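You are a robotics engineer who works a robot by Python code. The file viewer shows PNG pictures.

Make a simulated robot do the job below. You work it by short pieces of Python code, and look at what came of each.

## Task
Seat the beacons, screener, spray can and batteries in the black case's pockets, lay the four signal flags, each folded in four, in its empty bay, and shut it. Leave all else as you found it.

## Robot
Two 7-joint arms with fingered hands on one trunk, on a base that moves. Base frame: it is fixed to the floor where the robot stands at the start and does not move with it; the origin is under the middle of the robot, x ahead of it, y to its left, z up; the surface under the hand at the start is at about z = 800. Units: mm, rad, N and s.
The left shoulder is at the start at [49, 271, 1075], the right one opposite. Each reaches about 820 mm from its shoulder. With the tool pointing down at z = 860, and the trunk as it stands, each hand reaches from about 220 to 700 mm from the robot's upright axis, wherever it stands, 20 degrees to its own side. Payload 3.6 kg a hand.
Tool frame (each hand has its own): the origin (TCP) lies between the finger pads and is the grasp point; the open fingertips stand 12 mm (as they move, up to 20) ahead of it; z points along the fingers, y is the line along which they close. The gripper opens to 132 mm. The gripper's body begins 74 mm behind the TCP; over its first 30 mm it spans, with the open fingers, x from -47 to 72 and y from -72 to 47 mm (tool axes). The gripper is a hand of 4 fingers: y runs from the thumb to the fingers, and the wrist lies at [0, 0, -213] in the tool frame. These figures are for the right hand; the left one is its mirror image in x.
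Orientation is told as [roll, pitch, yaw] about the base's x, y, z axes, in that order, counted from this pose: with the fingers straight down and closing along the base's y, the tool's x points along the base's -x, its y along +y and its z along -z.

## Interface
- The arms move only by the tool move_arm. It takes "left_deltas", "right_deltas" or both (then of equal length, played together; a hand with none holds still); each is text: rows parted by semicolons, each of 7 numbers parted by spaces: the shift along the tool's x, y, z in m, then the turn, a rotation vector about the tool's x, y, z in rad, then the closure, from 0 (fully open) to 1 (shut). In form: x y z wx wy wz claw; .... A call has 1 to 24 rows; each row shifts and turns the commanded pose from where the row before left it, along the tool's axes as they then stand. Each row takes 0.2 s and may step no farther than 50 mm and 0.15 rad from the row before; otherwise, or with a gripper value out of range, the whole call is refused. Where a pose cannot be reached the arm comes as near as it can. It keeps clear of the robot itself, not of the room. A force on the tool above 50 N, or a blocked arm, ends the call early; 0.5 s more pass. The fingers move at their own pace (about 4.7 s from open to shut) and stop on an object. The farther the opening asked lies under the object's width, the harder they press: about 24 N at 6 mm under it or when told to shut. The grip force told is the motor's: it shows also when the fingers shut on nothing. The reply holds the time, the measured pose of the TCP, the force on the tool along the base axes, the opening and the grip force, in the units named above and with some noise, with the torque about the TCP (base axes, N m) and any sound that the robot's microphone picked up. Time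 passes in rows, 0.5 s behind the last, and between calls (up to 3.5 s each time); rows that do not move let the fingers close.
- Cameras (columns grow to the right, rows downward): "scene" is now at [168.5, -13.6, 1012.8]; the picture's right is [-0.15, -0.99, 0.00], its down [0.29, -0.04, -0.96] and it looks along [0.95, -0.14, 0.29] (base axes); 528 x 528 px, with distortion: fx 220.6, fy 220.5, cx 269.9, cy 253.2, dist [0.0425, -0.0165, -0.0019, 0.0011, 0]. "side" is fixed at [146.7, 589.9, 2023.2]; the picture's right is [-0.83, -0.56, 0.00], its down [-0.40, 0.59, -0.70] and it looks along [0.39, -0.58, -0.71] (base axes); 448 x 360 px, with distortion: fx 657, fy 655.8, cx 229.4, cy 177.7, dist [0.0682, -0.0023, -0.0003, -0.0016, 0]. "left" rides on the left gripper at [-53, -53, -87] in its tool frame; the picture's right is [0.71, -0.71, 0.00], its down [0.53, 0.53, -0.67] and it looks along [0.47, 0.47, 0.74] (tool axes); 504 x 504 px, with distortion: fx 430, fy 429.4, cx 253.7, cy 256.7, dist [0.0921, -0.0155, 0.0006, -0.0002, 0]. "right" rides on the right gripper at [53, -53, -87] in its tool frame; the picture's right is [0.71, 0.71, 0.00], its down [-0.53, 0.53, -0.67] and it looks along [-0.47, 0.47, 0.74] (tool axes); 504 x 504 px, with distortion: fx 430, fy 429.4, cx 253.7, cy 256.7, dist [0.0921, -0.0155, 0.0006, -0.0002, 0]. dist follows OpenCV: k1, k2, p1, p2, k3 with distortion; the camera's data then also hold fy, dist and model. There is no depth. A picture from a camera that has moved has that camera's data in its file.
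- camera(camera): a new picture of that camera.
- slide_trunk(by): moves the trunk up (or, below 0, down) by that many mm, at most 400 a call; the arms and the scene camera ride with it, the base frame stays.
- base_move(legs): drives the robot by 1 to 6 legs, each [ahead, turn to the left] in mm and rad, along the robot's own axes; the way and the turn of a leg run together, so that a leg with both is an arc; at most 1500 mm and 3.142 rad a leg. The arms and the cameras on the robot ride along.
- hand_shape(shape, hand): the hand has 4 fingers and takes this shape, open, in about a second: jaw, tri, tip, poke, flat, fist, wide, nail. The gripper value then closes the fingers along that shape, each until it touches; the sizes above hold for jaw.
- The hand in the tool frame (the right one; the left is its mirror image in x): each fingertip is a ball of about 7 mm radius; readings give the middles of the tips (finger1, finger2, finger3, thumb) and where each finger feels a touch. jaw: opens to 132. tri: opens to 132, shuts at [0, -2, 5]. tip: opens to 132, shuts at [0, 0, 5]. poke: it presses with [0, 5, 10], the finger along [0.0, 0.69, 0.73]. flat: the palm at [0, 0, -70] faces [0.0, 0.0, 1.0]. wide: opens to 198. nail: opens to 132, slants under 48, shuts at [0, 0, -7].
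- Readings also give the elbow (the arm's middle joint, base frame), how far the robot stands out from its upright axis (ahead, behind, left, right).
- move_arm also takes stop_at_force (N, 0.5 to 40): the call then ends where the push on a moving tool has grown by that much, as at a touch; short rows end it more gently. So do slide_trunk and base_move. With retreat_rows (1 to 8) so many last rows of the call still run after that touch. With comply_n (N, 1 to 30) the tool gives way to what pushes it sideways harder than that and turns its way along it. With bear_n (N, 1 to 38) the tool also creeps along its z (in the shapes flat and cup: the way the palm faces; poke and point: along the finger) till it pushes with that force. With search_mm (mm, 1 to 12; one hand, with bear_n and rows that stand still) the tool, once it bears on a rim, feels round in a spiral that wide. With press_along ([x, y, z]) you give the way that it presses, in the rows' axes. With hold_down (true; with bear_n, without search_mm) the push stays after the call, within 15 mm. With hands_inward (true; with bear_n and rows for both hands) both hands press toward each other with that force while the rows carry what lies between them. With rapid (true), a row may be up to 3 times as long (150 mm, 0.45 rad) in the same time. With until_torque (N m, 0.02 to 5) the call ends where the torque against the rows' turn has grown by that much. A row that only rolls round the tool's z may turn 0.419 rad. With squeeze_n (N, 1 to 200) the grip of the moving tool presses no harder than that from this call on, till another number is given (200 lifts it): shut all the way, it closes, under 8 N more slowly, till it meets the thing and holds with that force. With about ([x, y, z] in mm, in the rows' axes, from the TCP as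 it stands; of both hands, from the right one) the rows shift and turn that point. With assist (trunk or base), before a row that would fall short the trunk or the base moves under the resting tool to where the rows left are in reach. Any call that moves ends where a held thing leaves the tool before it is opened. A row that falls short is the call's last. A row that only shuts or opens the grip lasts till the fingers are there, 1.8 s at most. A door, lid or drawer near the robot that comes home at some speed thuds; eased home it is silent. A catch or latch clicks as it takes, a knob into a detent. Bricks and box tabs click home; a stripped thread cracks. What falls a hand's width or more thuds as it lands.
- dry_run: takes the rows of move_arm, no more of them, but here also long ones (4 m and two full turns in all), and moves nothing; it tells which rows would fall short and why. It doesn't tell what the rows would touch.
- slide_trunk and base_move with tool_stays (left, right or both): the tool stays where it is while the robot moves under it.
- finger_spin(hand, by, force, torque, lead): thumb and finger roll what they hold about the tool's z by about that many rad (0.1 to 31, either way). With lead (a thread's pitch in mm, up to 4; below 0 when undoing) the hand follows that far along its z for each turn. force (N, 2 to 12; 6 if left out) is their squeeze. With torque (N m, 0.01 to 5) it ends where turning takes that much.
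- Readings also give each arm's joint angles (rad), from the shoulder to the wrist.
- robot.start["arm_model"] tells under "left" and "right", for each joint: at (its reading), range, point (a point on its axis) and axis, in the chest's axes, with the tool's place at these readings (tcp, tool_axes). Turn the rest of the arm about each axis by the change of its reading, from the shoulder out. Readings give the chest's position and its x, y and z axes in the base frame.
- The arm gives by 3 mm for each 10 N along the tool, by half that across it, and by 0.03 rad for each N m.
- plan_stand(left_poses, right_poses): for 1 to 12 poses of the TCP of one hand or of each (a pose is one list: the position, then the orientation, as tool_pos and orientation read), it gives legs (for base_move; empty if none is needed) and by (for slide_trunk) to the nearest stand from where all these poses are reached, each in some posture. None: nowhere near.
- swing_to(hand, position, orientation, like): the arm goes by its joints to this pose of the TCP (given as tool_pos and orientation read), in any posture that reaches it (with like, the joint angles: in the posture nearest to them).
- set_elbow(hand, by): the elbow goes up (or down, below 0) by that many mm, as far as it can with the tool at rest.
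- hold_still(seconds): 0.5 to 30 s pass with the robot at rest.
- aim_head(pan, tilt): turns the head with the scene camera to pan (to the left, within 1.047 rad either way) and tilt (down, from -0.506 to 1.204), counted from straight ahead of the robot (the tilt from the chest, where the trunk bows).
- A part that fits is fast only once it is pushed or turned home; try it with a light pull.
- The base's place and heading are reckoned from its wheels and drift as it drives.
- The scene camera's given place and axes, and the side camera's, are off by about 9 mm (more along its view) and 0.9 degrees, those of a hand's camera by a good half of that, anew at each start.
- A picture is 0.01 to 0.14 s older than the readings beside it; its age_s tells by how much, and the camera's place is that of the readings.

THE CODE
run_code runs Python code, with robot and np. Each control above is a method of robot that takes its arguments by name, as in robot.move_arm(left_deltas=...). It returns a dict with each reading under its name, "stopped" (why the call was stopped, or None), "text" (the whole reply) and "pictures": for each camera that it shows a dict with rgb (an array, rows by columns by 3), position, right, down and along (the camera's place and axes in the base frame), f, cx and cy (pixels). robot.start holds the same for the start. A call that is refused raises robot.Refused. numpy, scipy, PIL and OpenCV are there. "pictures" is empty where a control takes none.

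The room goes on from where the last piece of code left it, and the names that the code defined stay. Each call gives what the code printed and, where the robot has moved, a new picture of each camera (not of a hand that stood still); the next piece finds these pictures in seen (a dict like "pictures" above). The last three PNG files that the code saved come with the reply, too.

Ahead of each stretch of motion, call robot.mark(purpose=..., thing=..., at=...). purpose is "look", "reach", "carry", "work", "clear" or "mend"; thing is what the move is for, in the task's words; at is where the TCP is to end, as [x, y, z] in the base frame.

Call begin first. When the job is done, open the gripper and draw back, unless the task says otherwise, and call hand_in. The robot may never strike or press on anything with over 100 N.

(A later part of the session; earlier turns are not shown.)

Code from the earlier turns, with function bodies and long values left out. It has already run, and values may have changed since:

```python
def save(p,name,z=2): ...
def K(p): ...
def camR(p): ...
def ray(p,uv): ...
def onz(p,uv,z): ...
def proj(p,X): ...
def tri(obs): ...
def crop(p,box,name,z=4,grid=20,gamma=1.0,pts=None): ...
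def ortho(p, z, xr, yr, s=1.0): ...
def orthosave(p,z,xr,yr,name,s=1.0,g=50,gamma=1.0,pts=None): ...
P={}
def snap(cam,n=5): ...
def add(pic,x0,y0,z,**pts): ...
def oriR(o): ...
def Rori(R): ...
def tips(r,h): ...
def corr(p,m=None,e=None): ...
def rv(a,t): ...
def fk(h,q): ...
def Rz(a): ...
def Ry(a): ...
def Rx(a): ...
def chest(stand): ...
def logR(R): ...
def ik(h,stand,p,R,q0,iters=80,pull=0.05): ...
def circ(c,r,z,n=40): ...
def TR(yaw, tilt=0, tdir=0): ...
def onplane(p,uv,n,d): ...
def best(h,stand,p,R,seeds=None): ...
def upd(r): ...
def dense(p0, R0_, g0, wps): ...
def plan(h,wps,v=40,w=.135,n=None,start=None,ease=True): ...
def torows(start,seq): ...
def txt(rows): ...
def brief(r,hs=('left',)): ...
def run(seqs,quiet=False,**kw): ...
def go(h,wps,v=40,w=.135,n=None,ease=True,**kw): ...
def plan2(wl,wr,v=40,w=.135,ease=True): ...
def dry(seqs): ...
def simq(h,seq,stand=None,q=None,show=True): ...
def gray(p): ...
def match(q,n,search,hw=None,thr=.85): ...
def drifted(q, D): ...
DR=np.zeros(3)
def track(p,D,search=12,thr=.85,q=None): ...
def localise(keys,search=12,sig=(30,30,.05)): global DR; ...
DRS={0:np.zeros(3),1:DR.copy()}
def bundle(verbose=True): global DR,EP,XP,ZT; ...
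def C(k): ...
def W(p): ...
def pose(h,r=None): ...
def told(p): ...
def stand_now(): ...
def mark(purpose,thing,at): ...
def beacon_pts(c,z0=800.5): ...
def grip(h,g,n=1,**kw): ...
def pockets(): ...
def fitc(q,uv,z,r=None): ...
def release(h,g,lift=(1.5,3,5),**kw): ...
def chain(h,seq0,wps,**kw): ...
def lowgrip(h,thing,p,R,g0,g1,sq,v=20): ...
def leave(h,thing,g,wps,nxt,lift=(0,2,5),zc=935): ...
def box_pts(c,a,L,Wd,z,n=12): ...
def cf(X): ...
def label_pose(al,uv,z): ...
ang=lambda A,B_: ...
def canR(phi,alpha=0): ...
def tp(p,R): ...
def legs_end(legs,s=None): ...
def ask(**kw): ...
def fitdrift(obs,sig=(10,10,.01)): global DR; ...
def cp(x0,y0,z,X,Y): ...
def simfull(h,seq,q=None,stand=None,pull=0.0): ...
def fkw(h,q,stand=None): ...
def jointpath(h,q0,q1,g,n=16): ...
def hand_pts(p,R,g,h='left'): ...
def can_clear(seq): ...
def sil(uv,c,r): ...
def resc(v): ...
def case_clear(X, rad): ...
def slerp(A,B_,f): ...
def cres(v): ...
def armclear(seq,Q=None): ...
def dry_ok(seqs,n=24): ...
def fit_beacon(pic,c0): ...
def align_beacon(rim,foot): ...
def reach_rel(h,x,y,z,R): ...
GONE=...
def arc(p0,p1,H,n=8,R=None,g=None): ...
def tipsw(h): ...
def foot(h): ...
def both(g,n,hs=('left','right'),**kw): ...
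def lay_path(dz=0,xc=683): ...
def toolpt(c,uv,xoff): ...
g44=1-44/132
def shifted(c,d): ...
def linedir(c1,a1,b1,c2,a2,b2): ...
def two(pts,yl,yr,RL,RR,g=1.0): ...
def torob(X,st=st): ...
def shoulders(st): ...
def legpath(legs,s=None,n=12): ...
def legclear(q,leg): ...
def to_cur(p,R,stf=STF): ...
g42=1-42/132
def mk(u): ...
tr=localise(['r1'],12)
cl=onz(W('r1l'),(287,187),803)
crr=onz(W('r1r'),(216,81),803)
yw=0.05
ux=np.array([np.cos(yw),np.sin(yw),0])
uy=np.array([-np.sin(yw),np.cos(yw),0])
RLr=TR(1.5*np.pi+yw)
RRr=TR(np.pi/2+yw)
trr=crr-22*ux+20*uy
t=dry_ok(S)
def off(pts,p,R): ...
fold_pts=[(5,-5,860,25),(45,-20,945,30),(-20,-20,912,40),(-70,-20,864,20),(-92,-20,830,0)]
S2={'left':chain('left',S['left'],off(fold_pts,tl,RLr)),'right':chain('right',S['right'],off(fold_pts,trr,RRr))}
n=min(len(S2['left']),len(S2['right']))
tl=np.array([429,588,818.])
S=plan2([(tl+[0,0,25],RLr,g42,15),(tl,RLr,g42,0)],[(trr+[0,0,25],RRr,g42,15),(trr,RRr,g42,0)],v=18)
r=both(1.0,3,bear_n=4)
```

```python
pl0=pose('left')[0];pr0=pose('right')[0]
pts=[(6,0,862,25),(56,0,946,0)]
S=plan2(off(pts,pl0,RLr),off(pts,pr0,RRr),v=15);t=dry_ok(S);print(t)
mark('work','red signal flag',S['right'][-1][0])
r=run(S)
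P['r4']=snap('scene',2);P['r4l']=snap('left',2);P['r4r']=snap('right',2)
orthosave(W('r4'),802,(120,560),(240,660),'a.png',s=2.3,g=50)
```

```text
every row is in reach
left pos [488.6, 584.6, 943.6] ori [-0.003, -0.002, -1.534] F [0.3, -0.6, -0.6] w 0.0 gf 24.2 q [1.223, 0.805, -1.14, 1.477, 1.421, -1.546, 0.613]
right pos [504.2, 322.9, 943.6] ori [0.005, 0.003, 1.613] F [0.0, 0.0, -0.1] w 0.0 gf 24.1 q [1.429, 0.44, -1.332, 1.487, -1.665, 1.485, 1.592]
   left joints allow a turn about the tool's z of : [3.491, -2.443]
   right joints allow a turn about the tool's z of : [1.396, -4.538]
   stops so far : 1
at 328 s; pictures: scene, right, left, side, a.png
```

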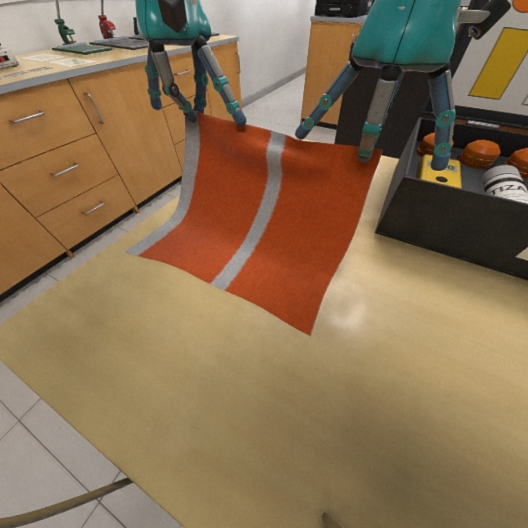

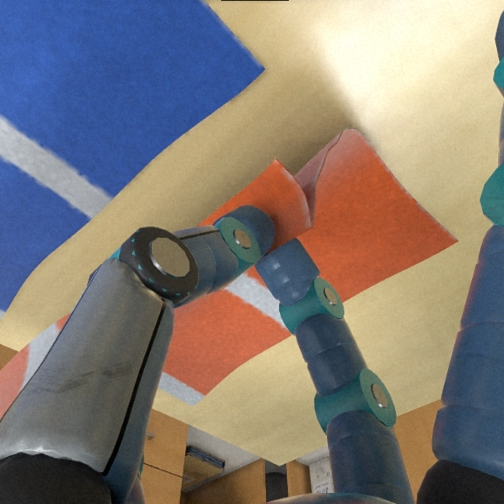

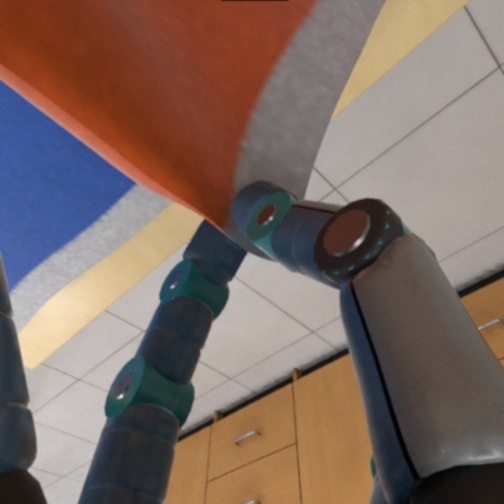

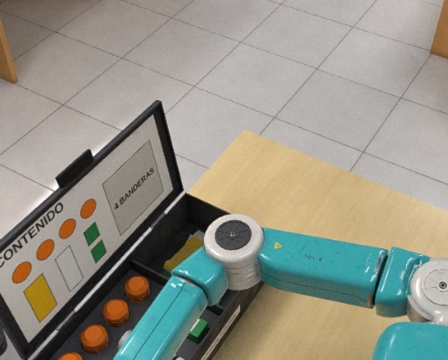

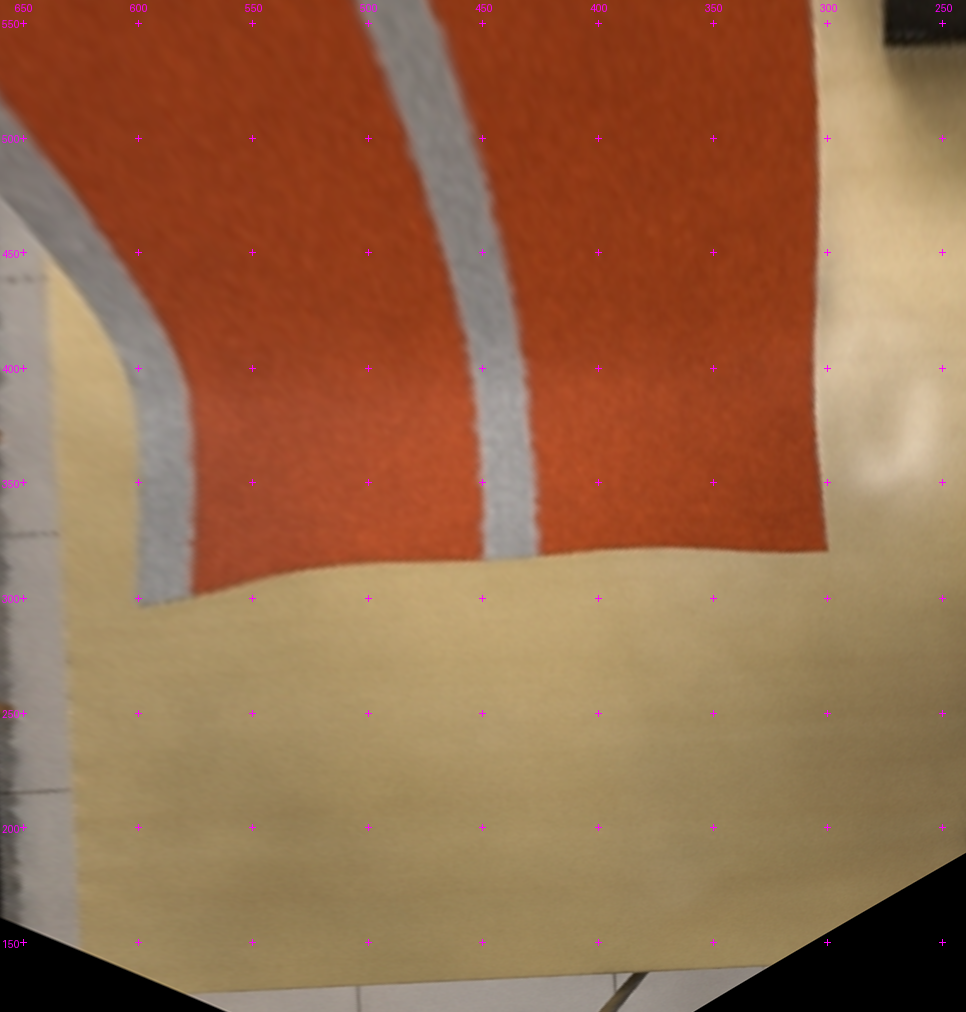

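```python
el=np.array([335,582,0.]);er=np.array([357,321,0.])
pts=[(72,0,912,40),(20,0,862,20),(0,0,831,0)]
RLr2=TR(1.5*np.pi+.07);RRr2=TR(np.pi/2+.07)
S=plan2(off(pts,el,RLr2),off(pts,er,RRr2),v=16);t=dry_ok(S);print(t)
mark('work','red signal flag',S['right'][-1][0])
if 'every row' in t:
    r=run(S)
    P['r5']=snap('scene',2);P['r5l']=snap('left',2);P['r5r']=snap('right',2)
    orthosave(W('r5'),806,(240,560),(240,660),'a.png',s=2.3,g=50)
```

```text
every row is in reach
left pos [338.2, 577.5, 831.3] ori [-0.004, -0.002, -1.509] F [0.5, -0.4, -0.2] w 0.0 gf 24.1 q [0.89, 1.033, -1.246, 1.998, 1.168, -1.346, 0.908]
right pos [358.2, 317.0, 830.8] ori [-0.004, -0.003, 1.63] F [-0.1, 0.0, 0.1] w 0.0 gf 24.2 q [1.246, 0.284, -1.531, 1.761, -1.955, 1.379, 2.016]
   left joints allow a turn about the tool's z of : [4.014, -2.618]
   right joints allow a turn about the tool's z of : [1.571, -5.061]
   stops so far : 1
at 331 s; pictures: scene, right, left, side, a.png
```

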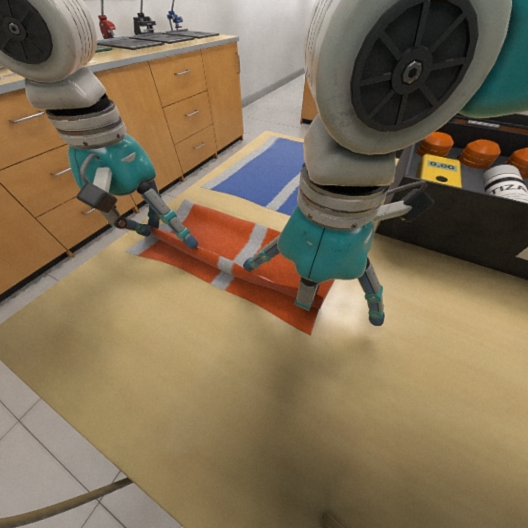

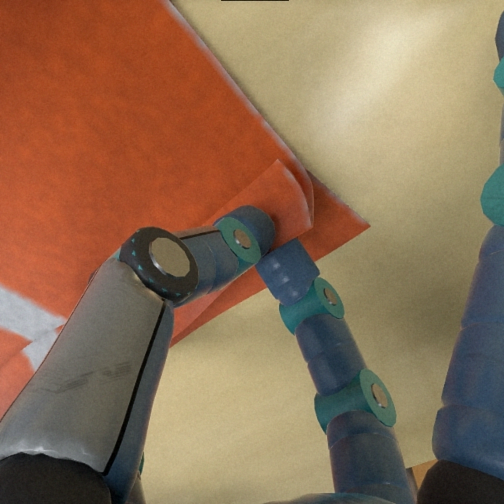

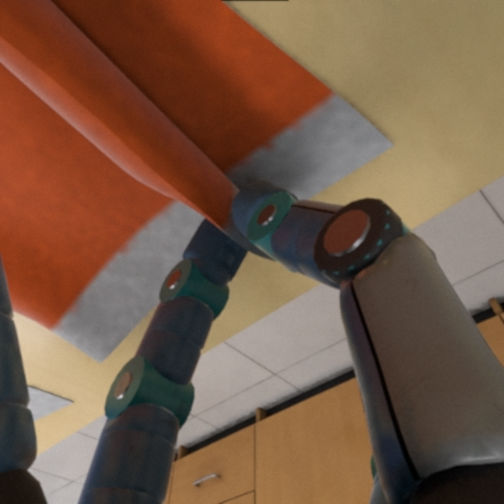

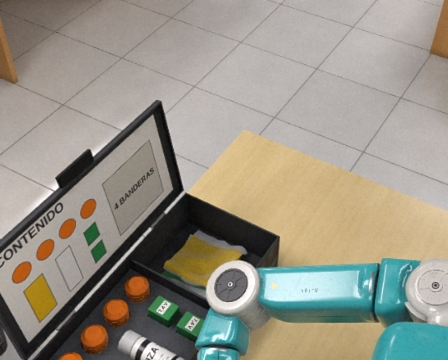

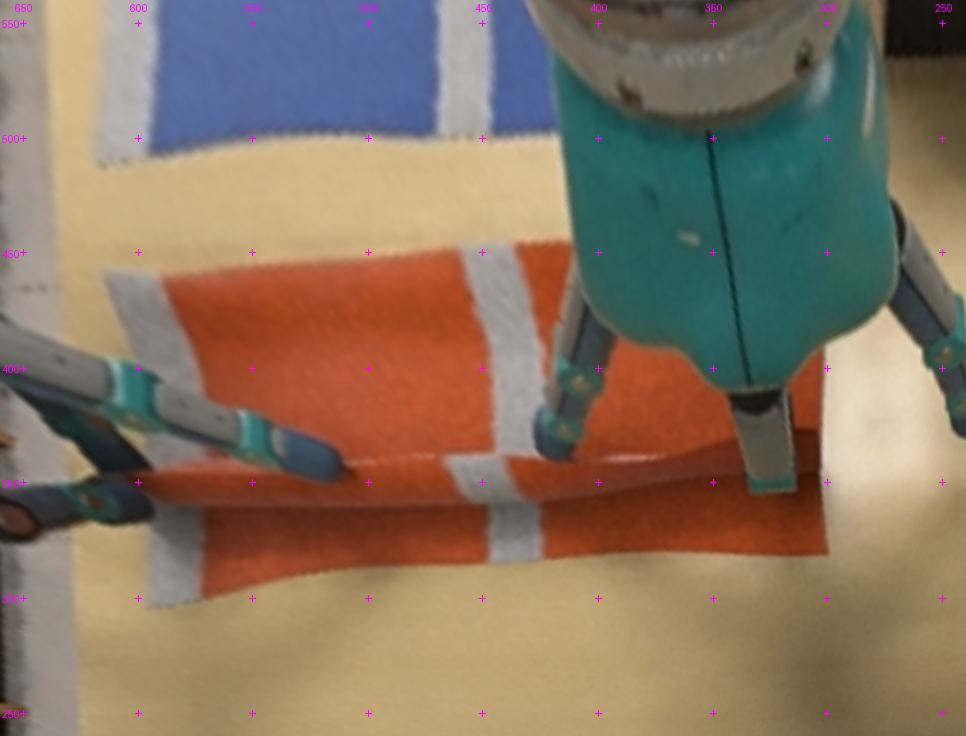

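```python
pl,Rl=pose('left');pr,Rr=pose('right')
mark('clear','red signal flag',pr+[-6,0,-6])
r=run({'left':[(pl+[-i,0,-i],Rl,g44) for i in range(1,7)],'right':[(pr+[-i,0,-i],Rr,g44) for i in range(1,7)]},quiet=True)
P['r6']=snap('scene',1);orthosave(W('r6'),806,(240,560),(240,660),'a.png',s=2.3,g=50)
```

```text
at 333 s; pictures: scene, right, left, side, a.png
```

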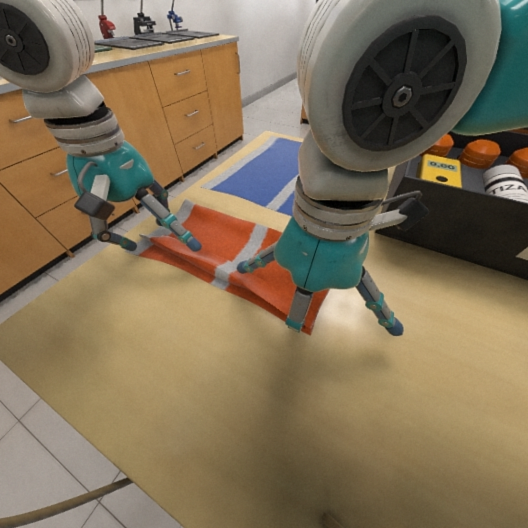

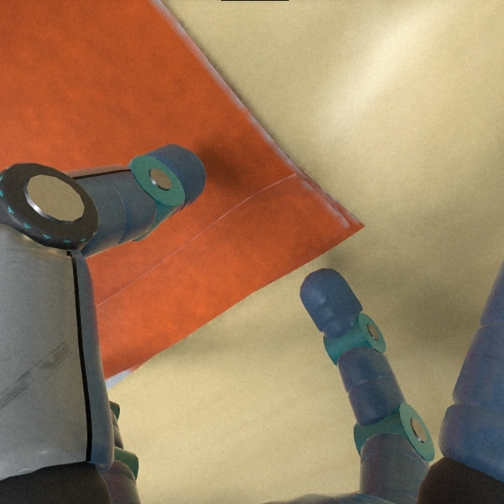

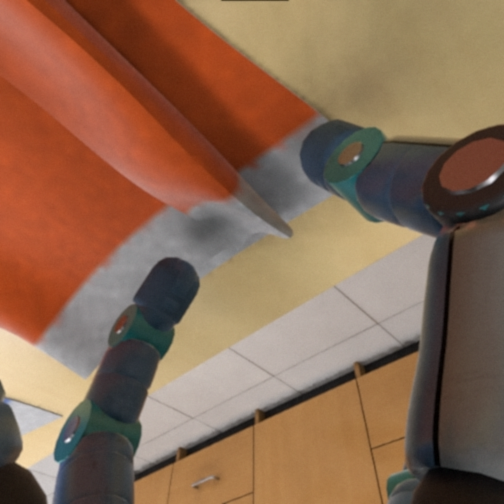

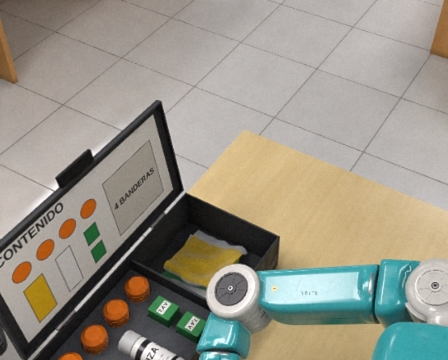

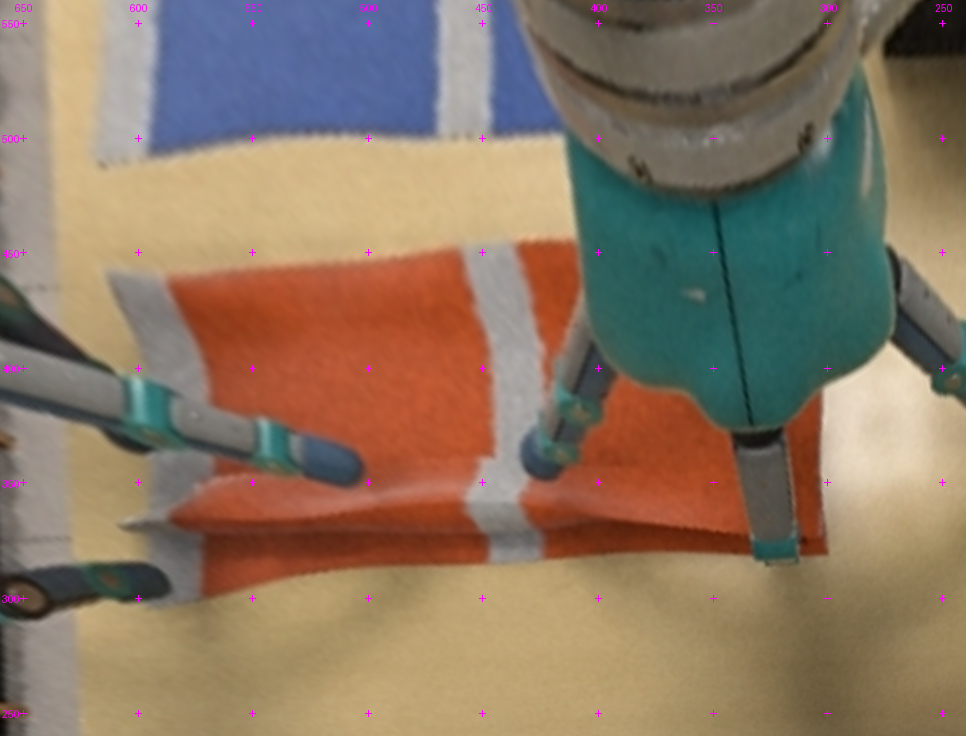

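```python
P['r7']=snap('scene',6);P['r7l']=snap('left',4);P['r7r']=snap('right',4)
crop(P['r7'],(115,190,335,345),'a.png',z=5,grid=20);crop(P['r7l'],(0,0,400,400),'b.png',z=2.5,grid=50) if False else crop(P['r7l'],(0,0,350,350),'b.png',z=3,grid=50);crop(P['r7r'],(60,80,400,400),'c.png',z=3,grid=50)
```

```text
at 333 s; pictures: a.png, b.png, c.png
```

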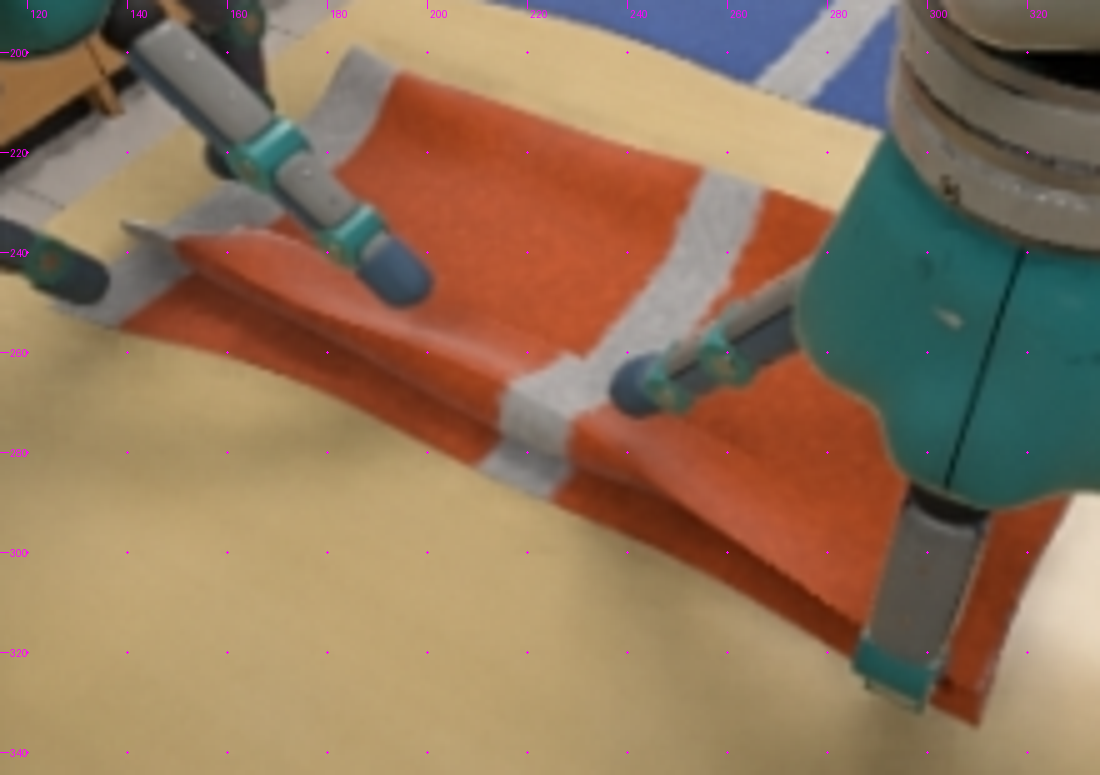

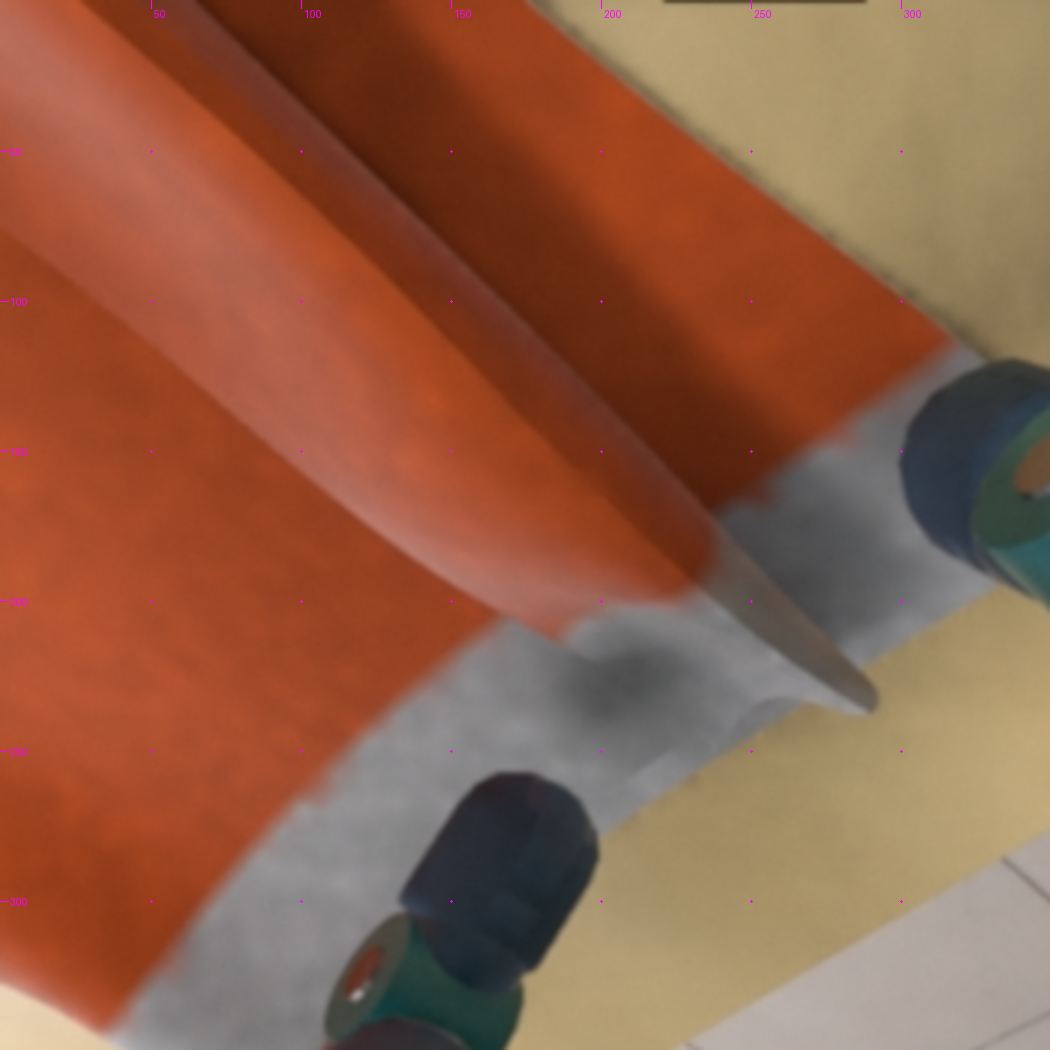

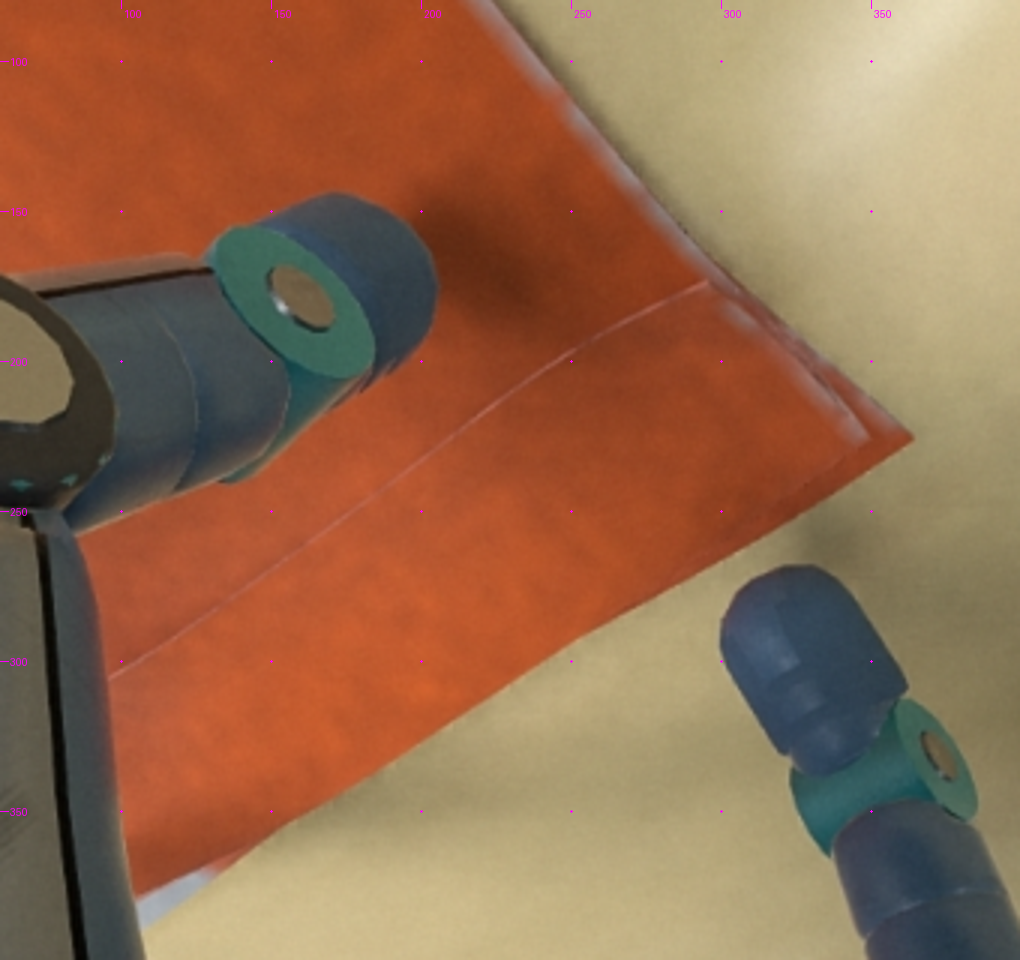

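```python
cs,cl_,cr_=W('r7'),W('r7l'),W('r7r')
print('left flap edge',tri([(cs,(163,236)),(cl_,(187,213))]))
print('left crest at stripe',tri([(cs,(150,238)),(cl_,(232,195))]))
print('left tip',tri([(cs,(139,234)),(cl_,(291,236))]))
print('right flap corner',[onz(cr_,(295,175),z).round(0) for z in(806,812,818)],'fold',[onz(cr_,(349,226),z).round(0) for z in(806,812)],'bottom',onz(cr_,(364,226),802).round(0))
print('mid edge',[onz(cs,(229,260.5),z).round(0) for z in(810,818,826)],[onz(cr_,(96,306),z).round(0) for z in(810,818,826)])
print(tipsw('left').round(0),tipsw('right').round(0))
```

```text
left flap edge (array([350.887, 578.189, 800.073]), [np.float64(0.16560327807129718), np.float64(0.1656032780713666)])
left crest at stripe (array([329.062, 576.22 , 814.164]), [np.float64(0.9802567840476525), np.float64(0.9802567840477296)])
left tip (array([327.23 , 600.901, 811.502]), [np.float64(1.4175581357424105), np.float64(1.417558135742382)])
right flap corner [array([353., 304., 806.]), array([356., 302., 812.]), array([360., 300., 818.])] fold [array([327., 302., 806.]), array([331., 300., 812.])] bottom [320. 300. 802.]
mid edge [array([359., 447., 810.]), array([354., 442., 818.]), array([349., 437., 826.])] [array([359., 392., 810.]), array([363., 383., 818.]), array([367., 374., 826.])]
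[[335. 485. 836.]
 [358. 584. 821.]
 [322. 678. 835.]
 [300. 580. 821.]] [[356. 227. 832.]
 [321. 320. 820.]
 [344. 411. 829.]
 [379. 325. 819.]]
at 333 s; pictures: none, as the robot has not moved
```

```python
pl,Rl=pose('left');pr,Rr=pose('right')
RLb=TR(1.5*np.pi+.07,0.07,np.pi/2);RRb=TR(np.pi/2+.07,0.03,-np.pi/2)
for p_,R_ in((pl+[7,0,-8],RLb),(pr+[-6,0,-8],RRb)): print((p_+np.array([[95,0,-8],[-95,0,-8],[0,28,5],[0,-28,5]])@R_.T).round(0).tolist())
wl=[(pl+[8,0,-7],RLb,g44,3),(pl+[-4,0,-8],RLb,g44,3),(pl+[-22,0,-7],RLb,g44,0)]
wr=[(pr+[-2,0,-7],RRb,g44,3),(pr+[-16,0,-8],RRb,g44,3),(pr+[-36,0,-7],RRb,g44,0)]
S=plan2(wl,wr,v=6);t=dry_ok(S);print(t)
```

```text
[[329.0, 676.0, 832.0], [342.0, 487.0, 819.0], [364.0, 585.0, 813.0], [308.0, 581.0, 812.0]]
[[351.0, 227.0, 827.0], [338.0, 417.0, 822.0], [317.0, 320.0, 812.0], [373.0, 324.0, 812.0]]
every row is in reach
at 333 s; pictures: scene, side
```

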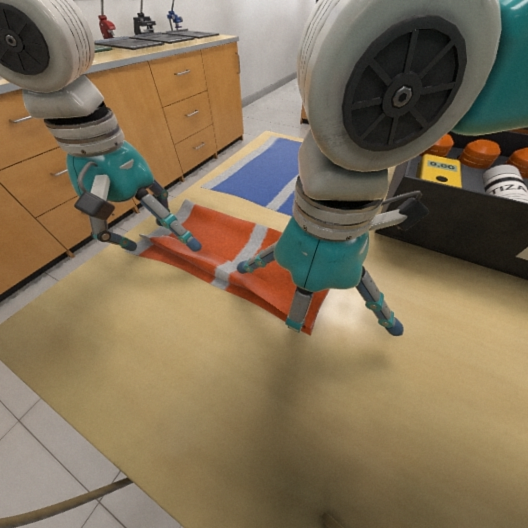

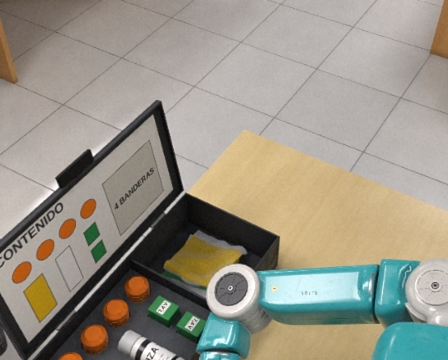

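```python
mark('mend','red signal flag',S['right'][-1][0])
r=run(S)
P['r8']=snap('scene',3);P['r8l']=snap('left',2);P['r8r']=snap('right',2)
crop(P['r8'],(90,190,335,370),'a.png',z=4,grid=20)
```

```text
left pos [311.0, 578.2, 818.2] ori [0.01, 0.071, -1.508] F [0.4, -0.2, -0.4] w 44.8 gf 0.0 q [0.85, 1.044, -1.29, 2.087, 1.04, -1.384, 1.009]
right pos [315.8, 317.6, 818.4] ori [0.003, 0.029, 1.63] F [0.2, 0.0, -0.3] w 43.4 gf 0.2 q [1.223, 0.197, -1.567, 1.775, -1.984, 1.417, 2.117]
   left joints allow a turn about the tool's z of : [4.538, -2.618]
   right joints allow a turn about the tool's z of : [1.396, -5.236]
   stops so far : 1
at 335 s; pictures: scene, right, left, side, a.png
```

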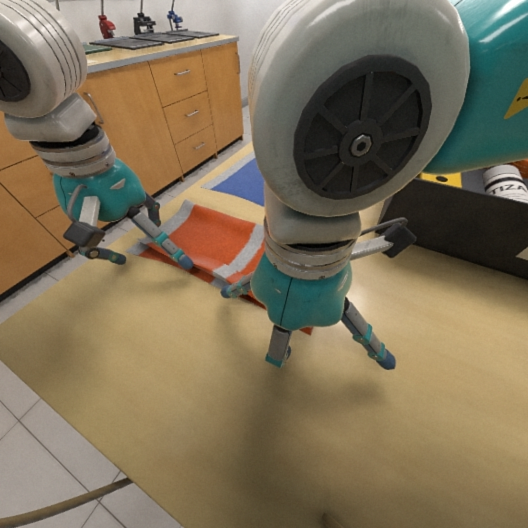

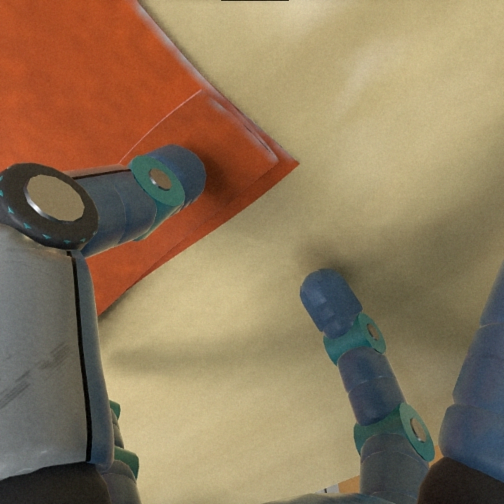

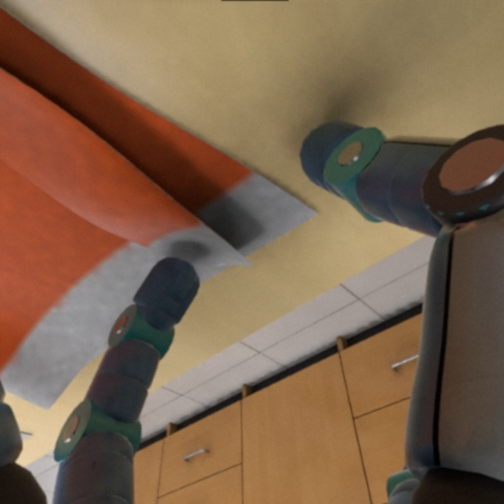

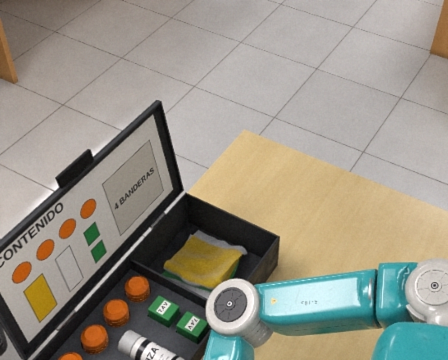

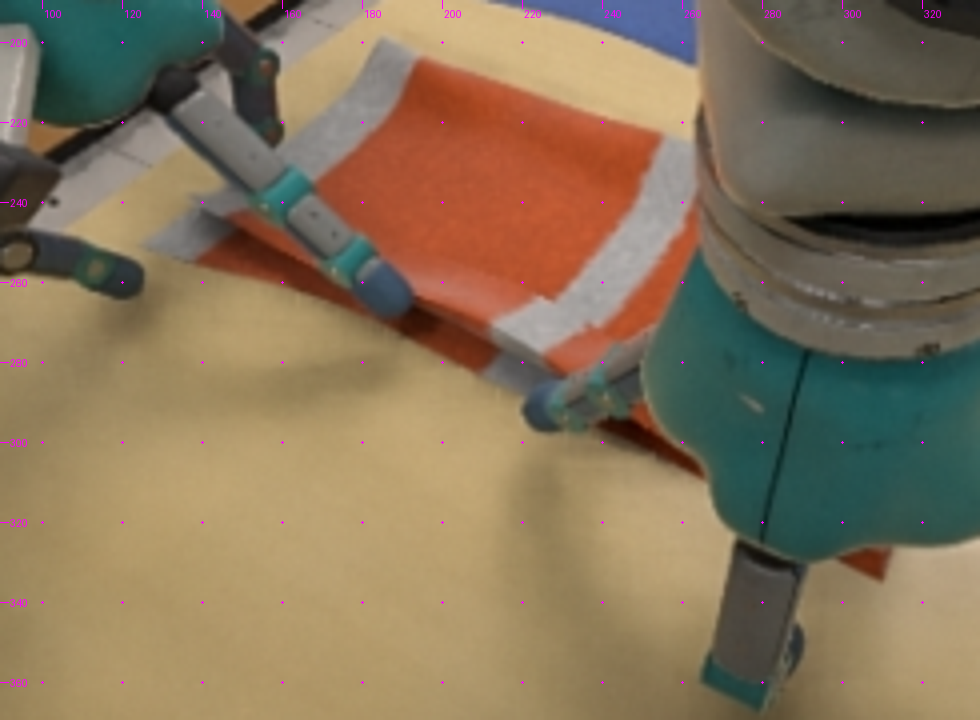

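```python
print(tri([(W('r8'),(185,199.5)),(W('r8l'),(48,407))]),[onz(W('r7'),uv,812).round(0) for uv in[(185,198.5),(195,203.5),(255,223),(281,231.5)]])
pl,Rl=pose('left');pr,Rr=pose('right')
g38=1-38/132
wl=[(pl+[4,0,32],None,None,20),(np.array([420,582,856.]),RLr2,g38,0)]
wr=[(pr+[4,0,32],None,None,20),(np.array([442,323,856.]),RRr2,g38,0)]
S=plan2(wl,wr,v=24);t=dry_ok(S);print(t)
mark('mend','red signal flag',[442,323,812])
r=run(S,quiet=True)
P['r9']=snap('scene',3);P['r9l']=snap('left',2);P['r9r']=snap('right',2)
orthosave(W('r9'),808,(240,560),(240,660),'a.png',s=2.3,g=50)
```

```text
(array([430.98 , 600.725, 815.866]), [np.float64(0.2028429324557167), np.float64(0.20284293245592921)]) [array([437., 607., 812.]), array([435., 581., 812.]), array([446., 457., 812.]), array([451., 409., 812.])]
every row is in reach
at 337 s; pictures: scene, right, left, side, a.png
```

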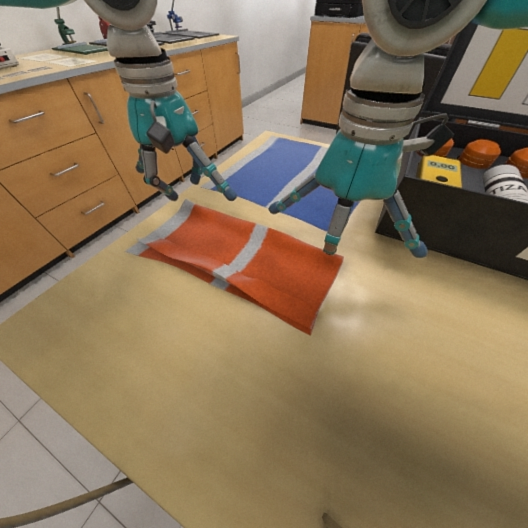

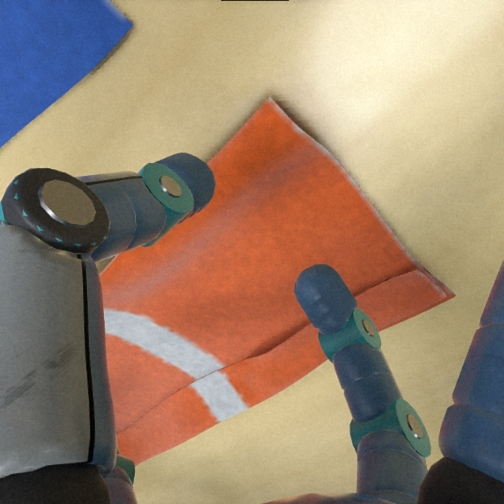

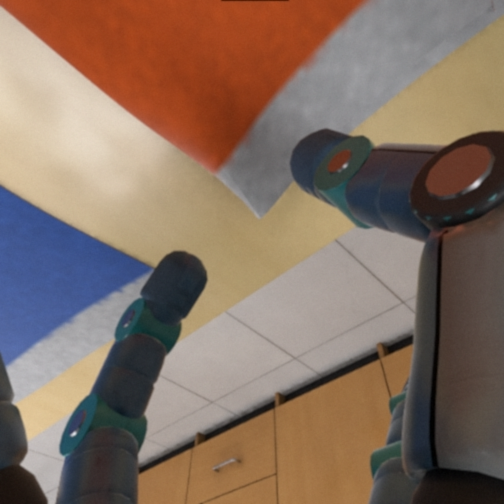

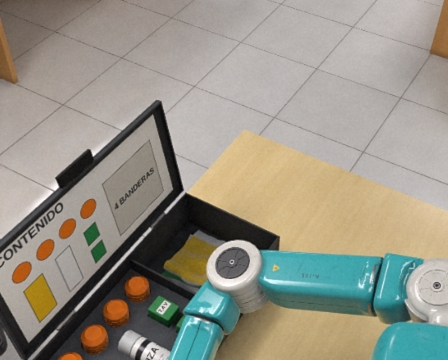

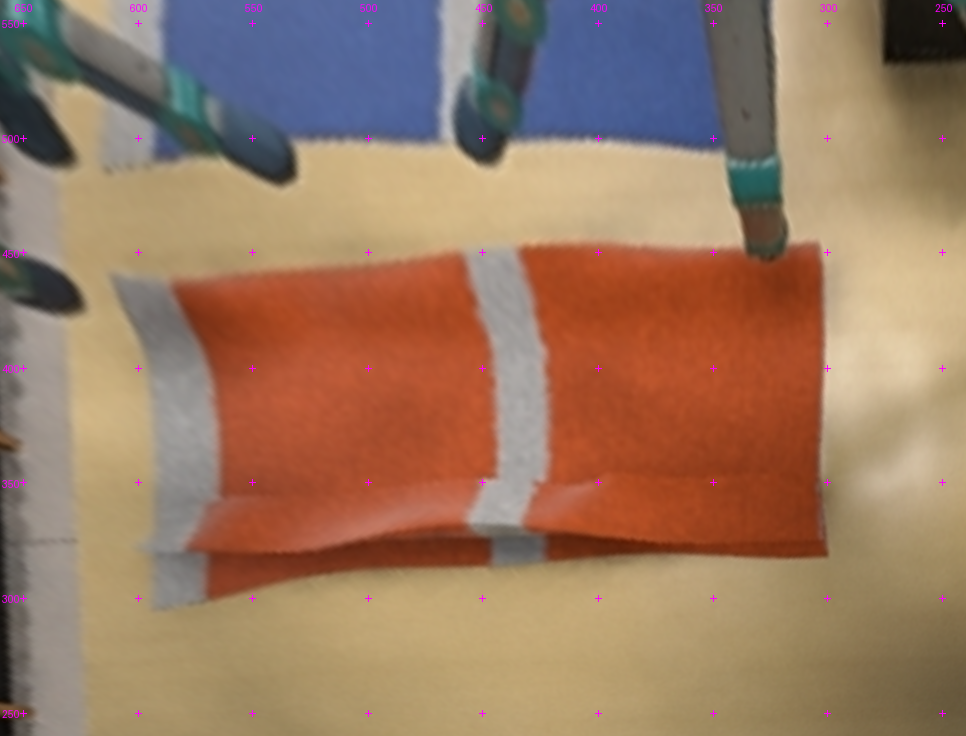

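```python
fl=onz(W('r9l'),(218,170),814);fr=onz(W('r9r'),(271,97),810);print(fl.round(0),fr.round(0),onz(W('r9l'),(260,217),814).round(0),onz(W('r9r'),(215,158),810).round(0))
g26=1-26/132
tl=np.array([(fl[0]+432)/2-10,580,818.]);trr=np.array([(fr[0]+452)/2-11,324,818.]);print(tl,trr)
S=plan2([(tl,RLr2,g26,0)],[(trr,RRr2,g26,0)],v=12)
r=run(S,quiet=True)
r=both(g26,4,bear_n=3)
r=both(1.0,2,bear_n=3)
P['ra']=snap('scene',2);P['ral']=snap('left',2);P['rar']=snap('right',2)
orthosave(W('ra'),808,(240,560),(240,660),'a.png',s=2.3,g=50)
```

```text
[430. 579. 814.] [459. 302. 810.] [432. 604. 814.] [455. 331. 810.]
[420.926 580.    818.   ] [444.258 324.    818.   ]
left pos [425.6, 575.0, 812.5] ori [0.002, -0.003, -1.508] F [0.2, -0.4, -0.3] w 25.5 gf 0.0 q [0.974, 0.817, -1.239, 1.616, 1.213, -1.335, 0.742]
right pos [445.7, 317.8, 813.5] ori [0.0, 0.004, 1.63] F [-0.1, 0.2, 0.0] w 26.9 gf 0.1 q [1.23, 0.332, -1.492, 1.511, -1.895, 1.318, 1.712]
   left_mean force : [0.41, -0.36, -0.23]
   right_mean force : [-0.28, -0.02, -0.09]
   left joints allow a turn about the tool's z of : [3.84, -3.142]
   right joints allow a turn about the tool's z of : [1.92, -4.712]
   stops so far : 1
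[[[-95.7, 0.7, -9.8], [0.7, 20.0, 5.3], [95.3, -0.3, -9.0], [0.5, -20.0, 4.4]], [[93.3, 0.1, -6.1], [0.2, 20.1, 5.2], [-92.8, 0.4, -6.1], [-0.2, -20.1, 4.9]]]
left pos [425.0, 574.6, 813.3] ori [0.003, -0.003, -1.508] F [-0.7, -0.6, 2.7] w 0.0 gf 24.1 q [0.974, 0.819, -1.239, 1.62, 1.213, -1.337, 0.742]
right pos [445.0, 318.4, 814.4] ori [-0.002, 0.002, 1.63] F [0.3, 0.2, 3.0] w 0.0 gf 24.0 q [1.23, 0.332, -1.491, 1.513, -1.895, 1.319, 1.714]
   left_mean force : [-0.71, -0.71, 2.89]
   left_touch : [None, [2.3, 7.2, 14.6], None, None]
   right_mean force : [0.45, 0.45, 3.05]
   left joints allow a turn about the tool's z of : [3.84, -3.142]
   right joints allow a turn about the tool's z of : [1.92, -4.712]
   stops so far : 1
[[[-82.8, 0.2, -0.4], [0.1, 8.3, 8.0], [81.3, 0.2, 0.6], [0.1, -4.1, 5.8]], [[83.2, -0.3, 1.0], [0.5, 4.7, 7.0], [-84.2, -0.2, -0.4], [-0.9, -0.2, 2.8]]]
at 343 s; pictures: scene, right, left, side, a.png
```

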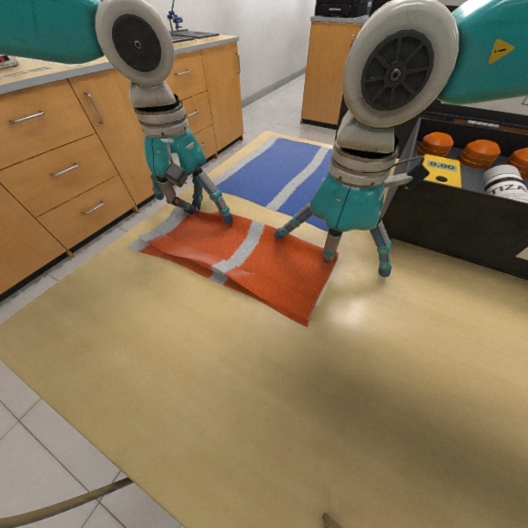

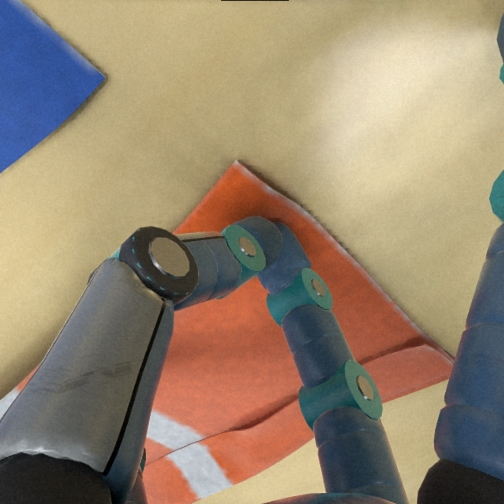

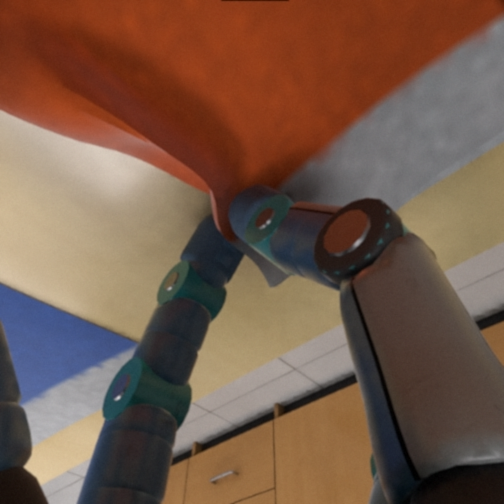

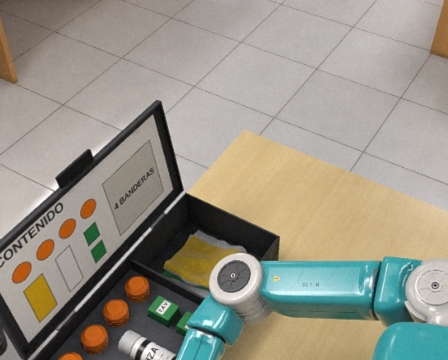

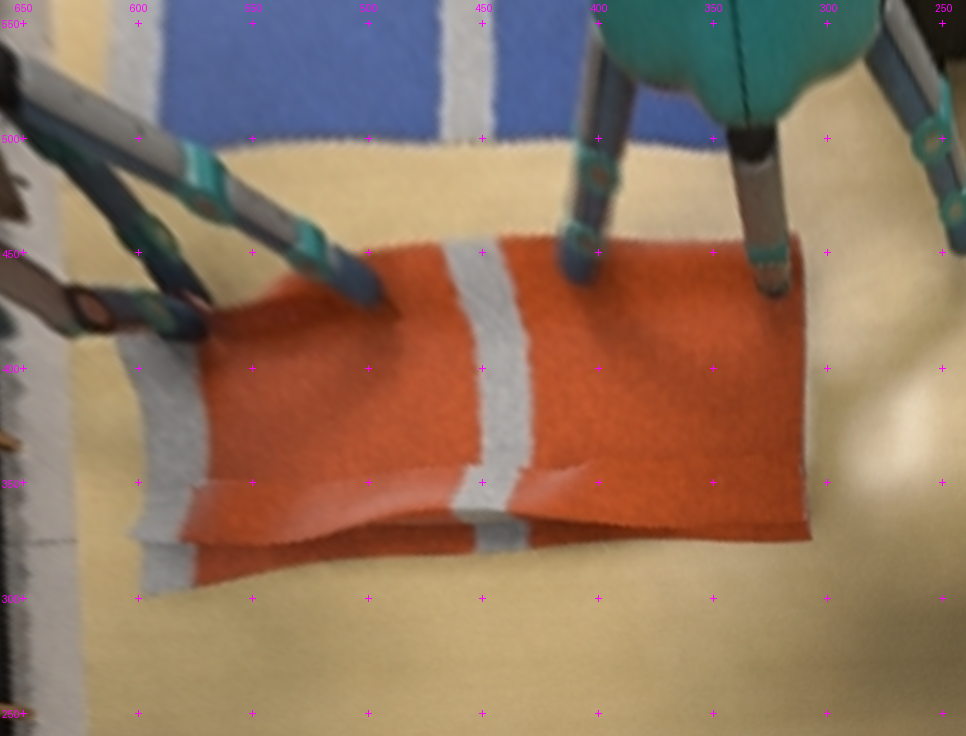

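```python
pr,Rr=pose('right')
e1=onz(W('rar'),(237,160),806);e2=onz(W('rar'),(180,228),806);print(e1.round(0),e2.round(0))
xe=e1[0]+(e2[0]-e1[0])*(330-e1[1])/(e2[1]-e1[1]);print(xe)
g36=1-36/132
tgt=np.array([xe-14,329,815.])
seq=[(pr+[0,0,5],RRr2,1.0),(pr+[0,1,8],RRr2,g36),((pr+tgt)/2+[0,0,8],RRr2,g36),(tgt+[0,0,7],RRr2,g36),(tgt+[0,0,6],RRr2,g36),(tgt+[0,0,5],RRr2,g36),(tgt+[0,0,3],RRr2,g36),(tgt,RRr2,g36)]
mark('mend','red signal flag',tgt)
r=run({'right':seq})
P['rbr']=snap('right',1)
r=both(g36,4,hs=('right',),bear_n=5)
P['rcr']=snap('right',1);save(P['rcr'],'a.png')
```

```text
[465. 311. 806.] [460. 340. 806.]
461.52857762593527
right pos [449.3, 322.4, 814.5] ori [0.003, -0.004, 1.63] F [-0.3, 0.0, -0.1] w 36.0 gf 0.1 q [1.23, 0.323, -1.484, 1.485, -1.887, 1.312, 1.691]
   left_touch : [None, [2.2, 7.6, 14.7], None, None]
   right joints allow a turn about the tool's z of : [1.92, -4.712]
   stops so far : 1
right pos [449.1, 323.2, 811.4] ori [0.007, -0.005, 1.632] F [-1.0, -0.8, 4.8] w 36.8 gf 0.1 q [1.227, 0.318, -1.485, 1.473, -1.887, 1.307, 1.684]
   left_mean force : [-0.34, -0.54, 2.42]
   left_touch : [None, [2.4, 6.9, 15.0], None, None]
   right_mean force : [-0.49, -0.46, 2.69]
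   right joints allow a turn about the tool's z of : [1.92, -4.712]
   stops so far : 1
[[[96.2, 0.2, -8.8], [1.1, 24.8, 4.8], [-96.8, -0.3, -10.5], [-0.1, -24.2, 4.5]]]
at 346 s; pictures: scene, right, side, a.png
```

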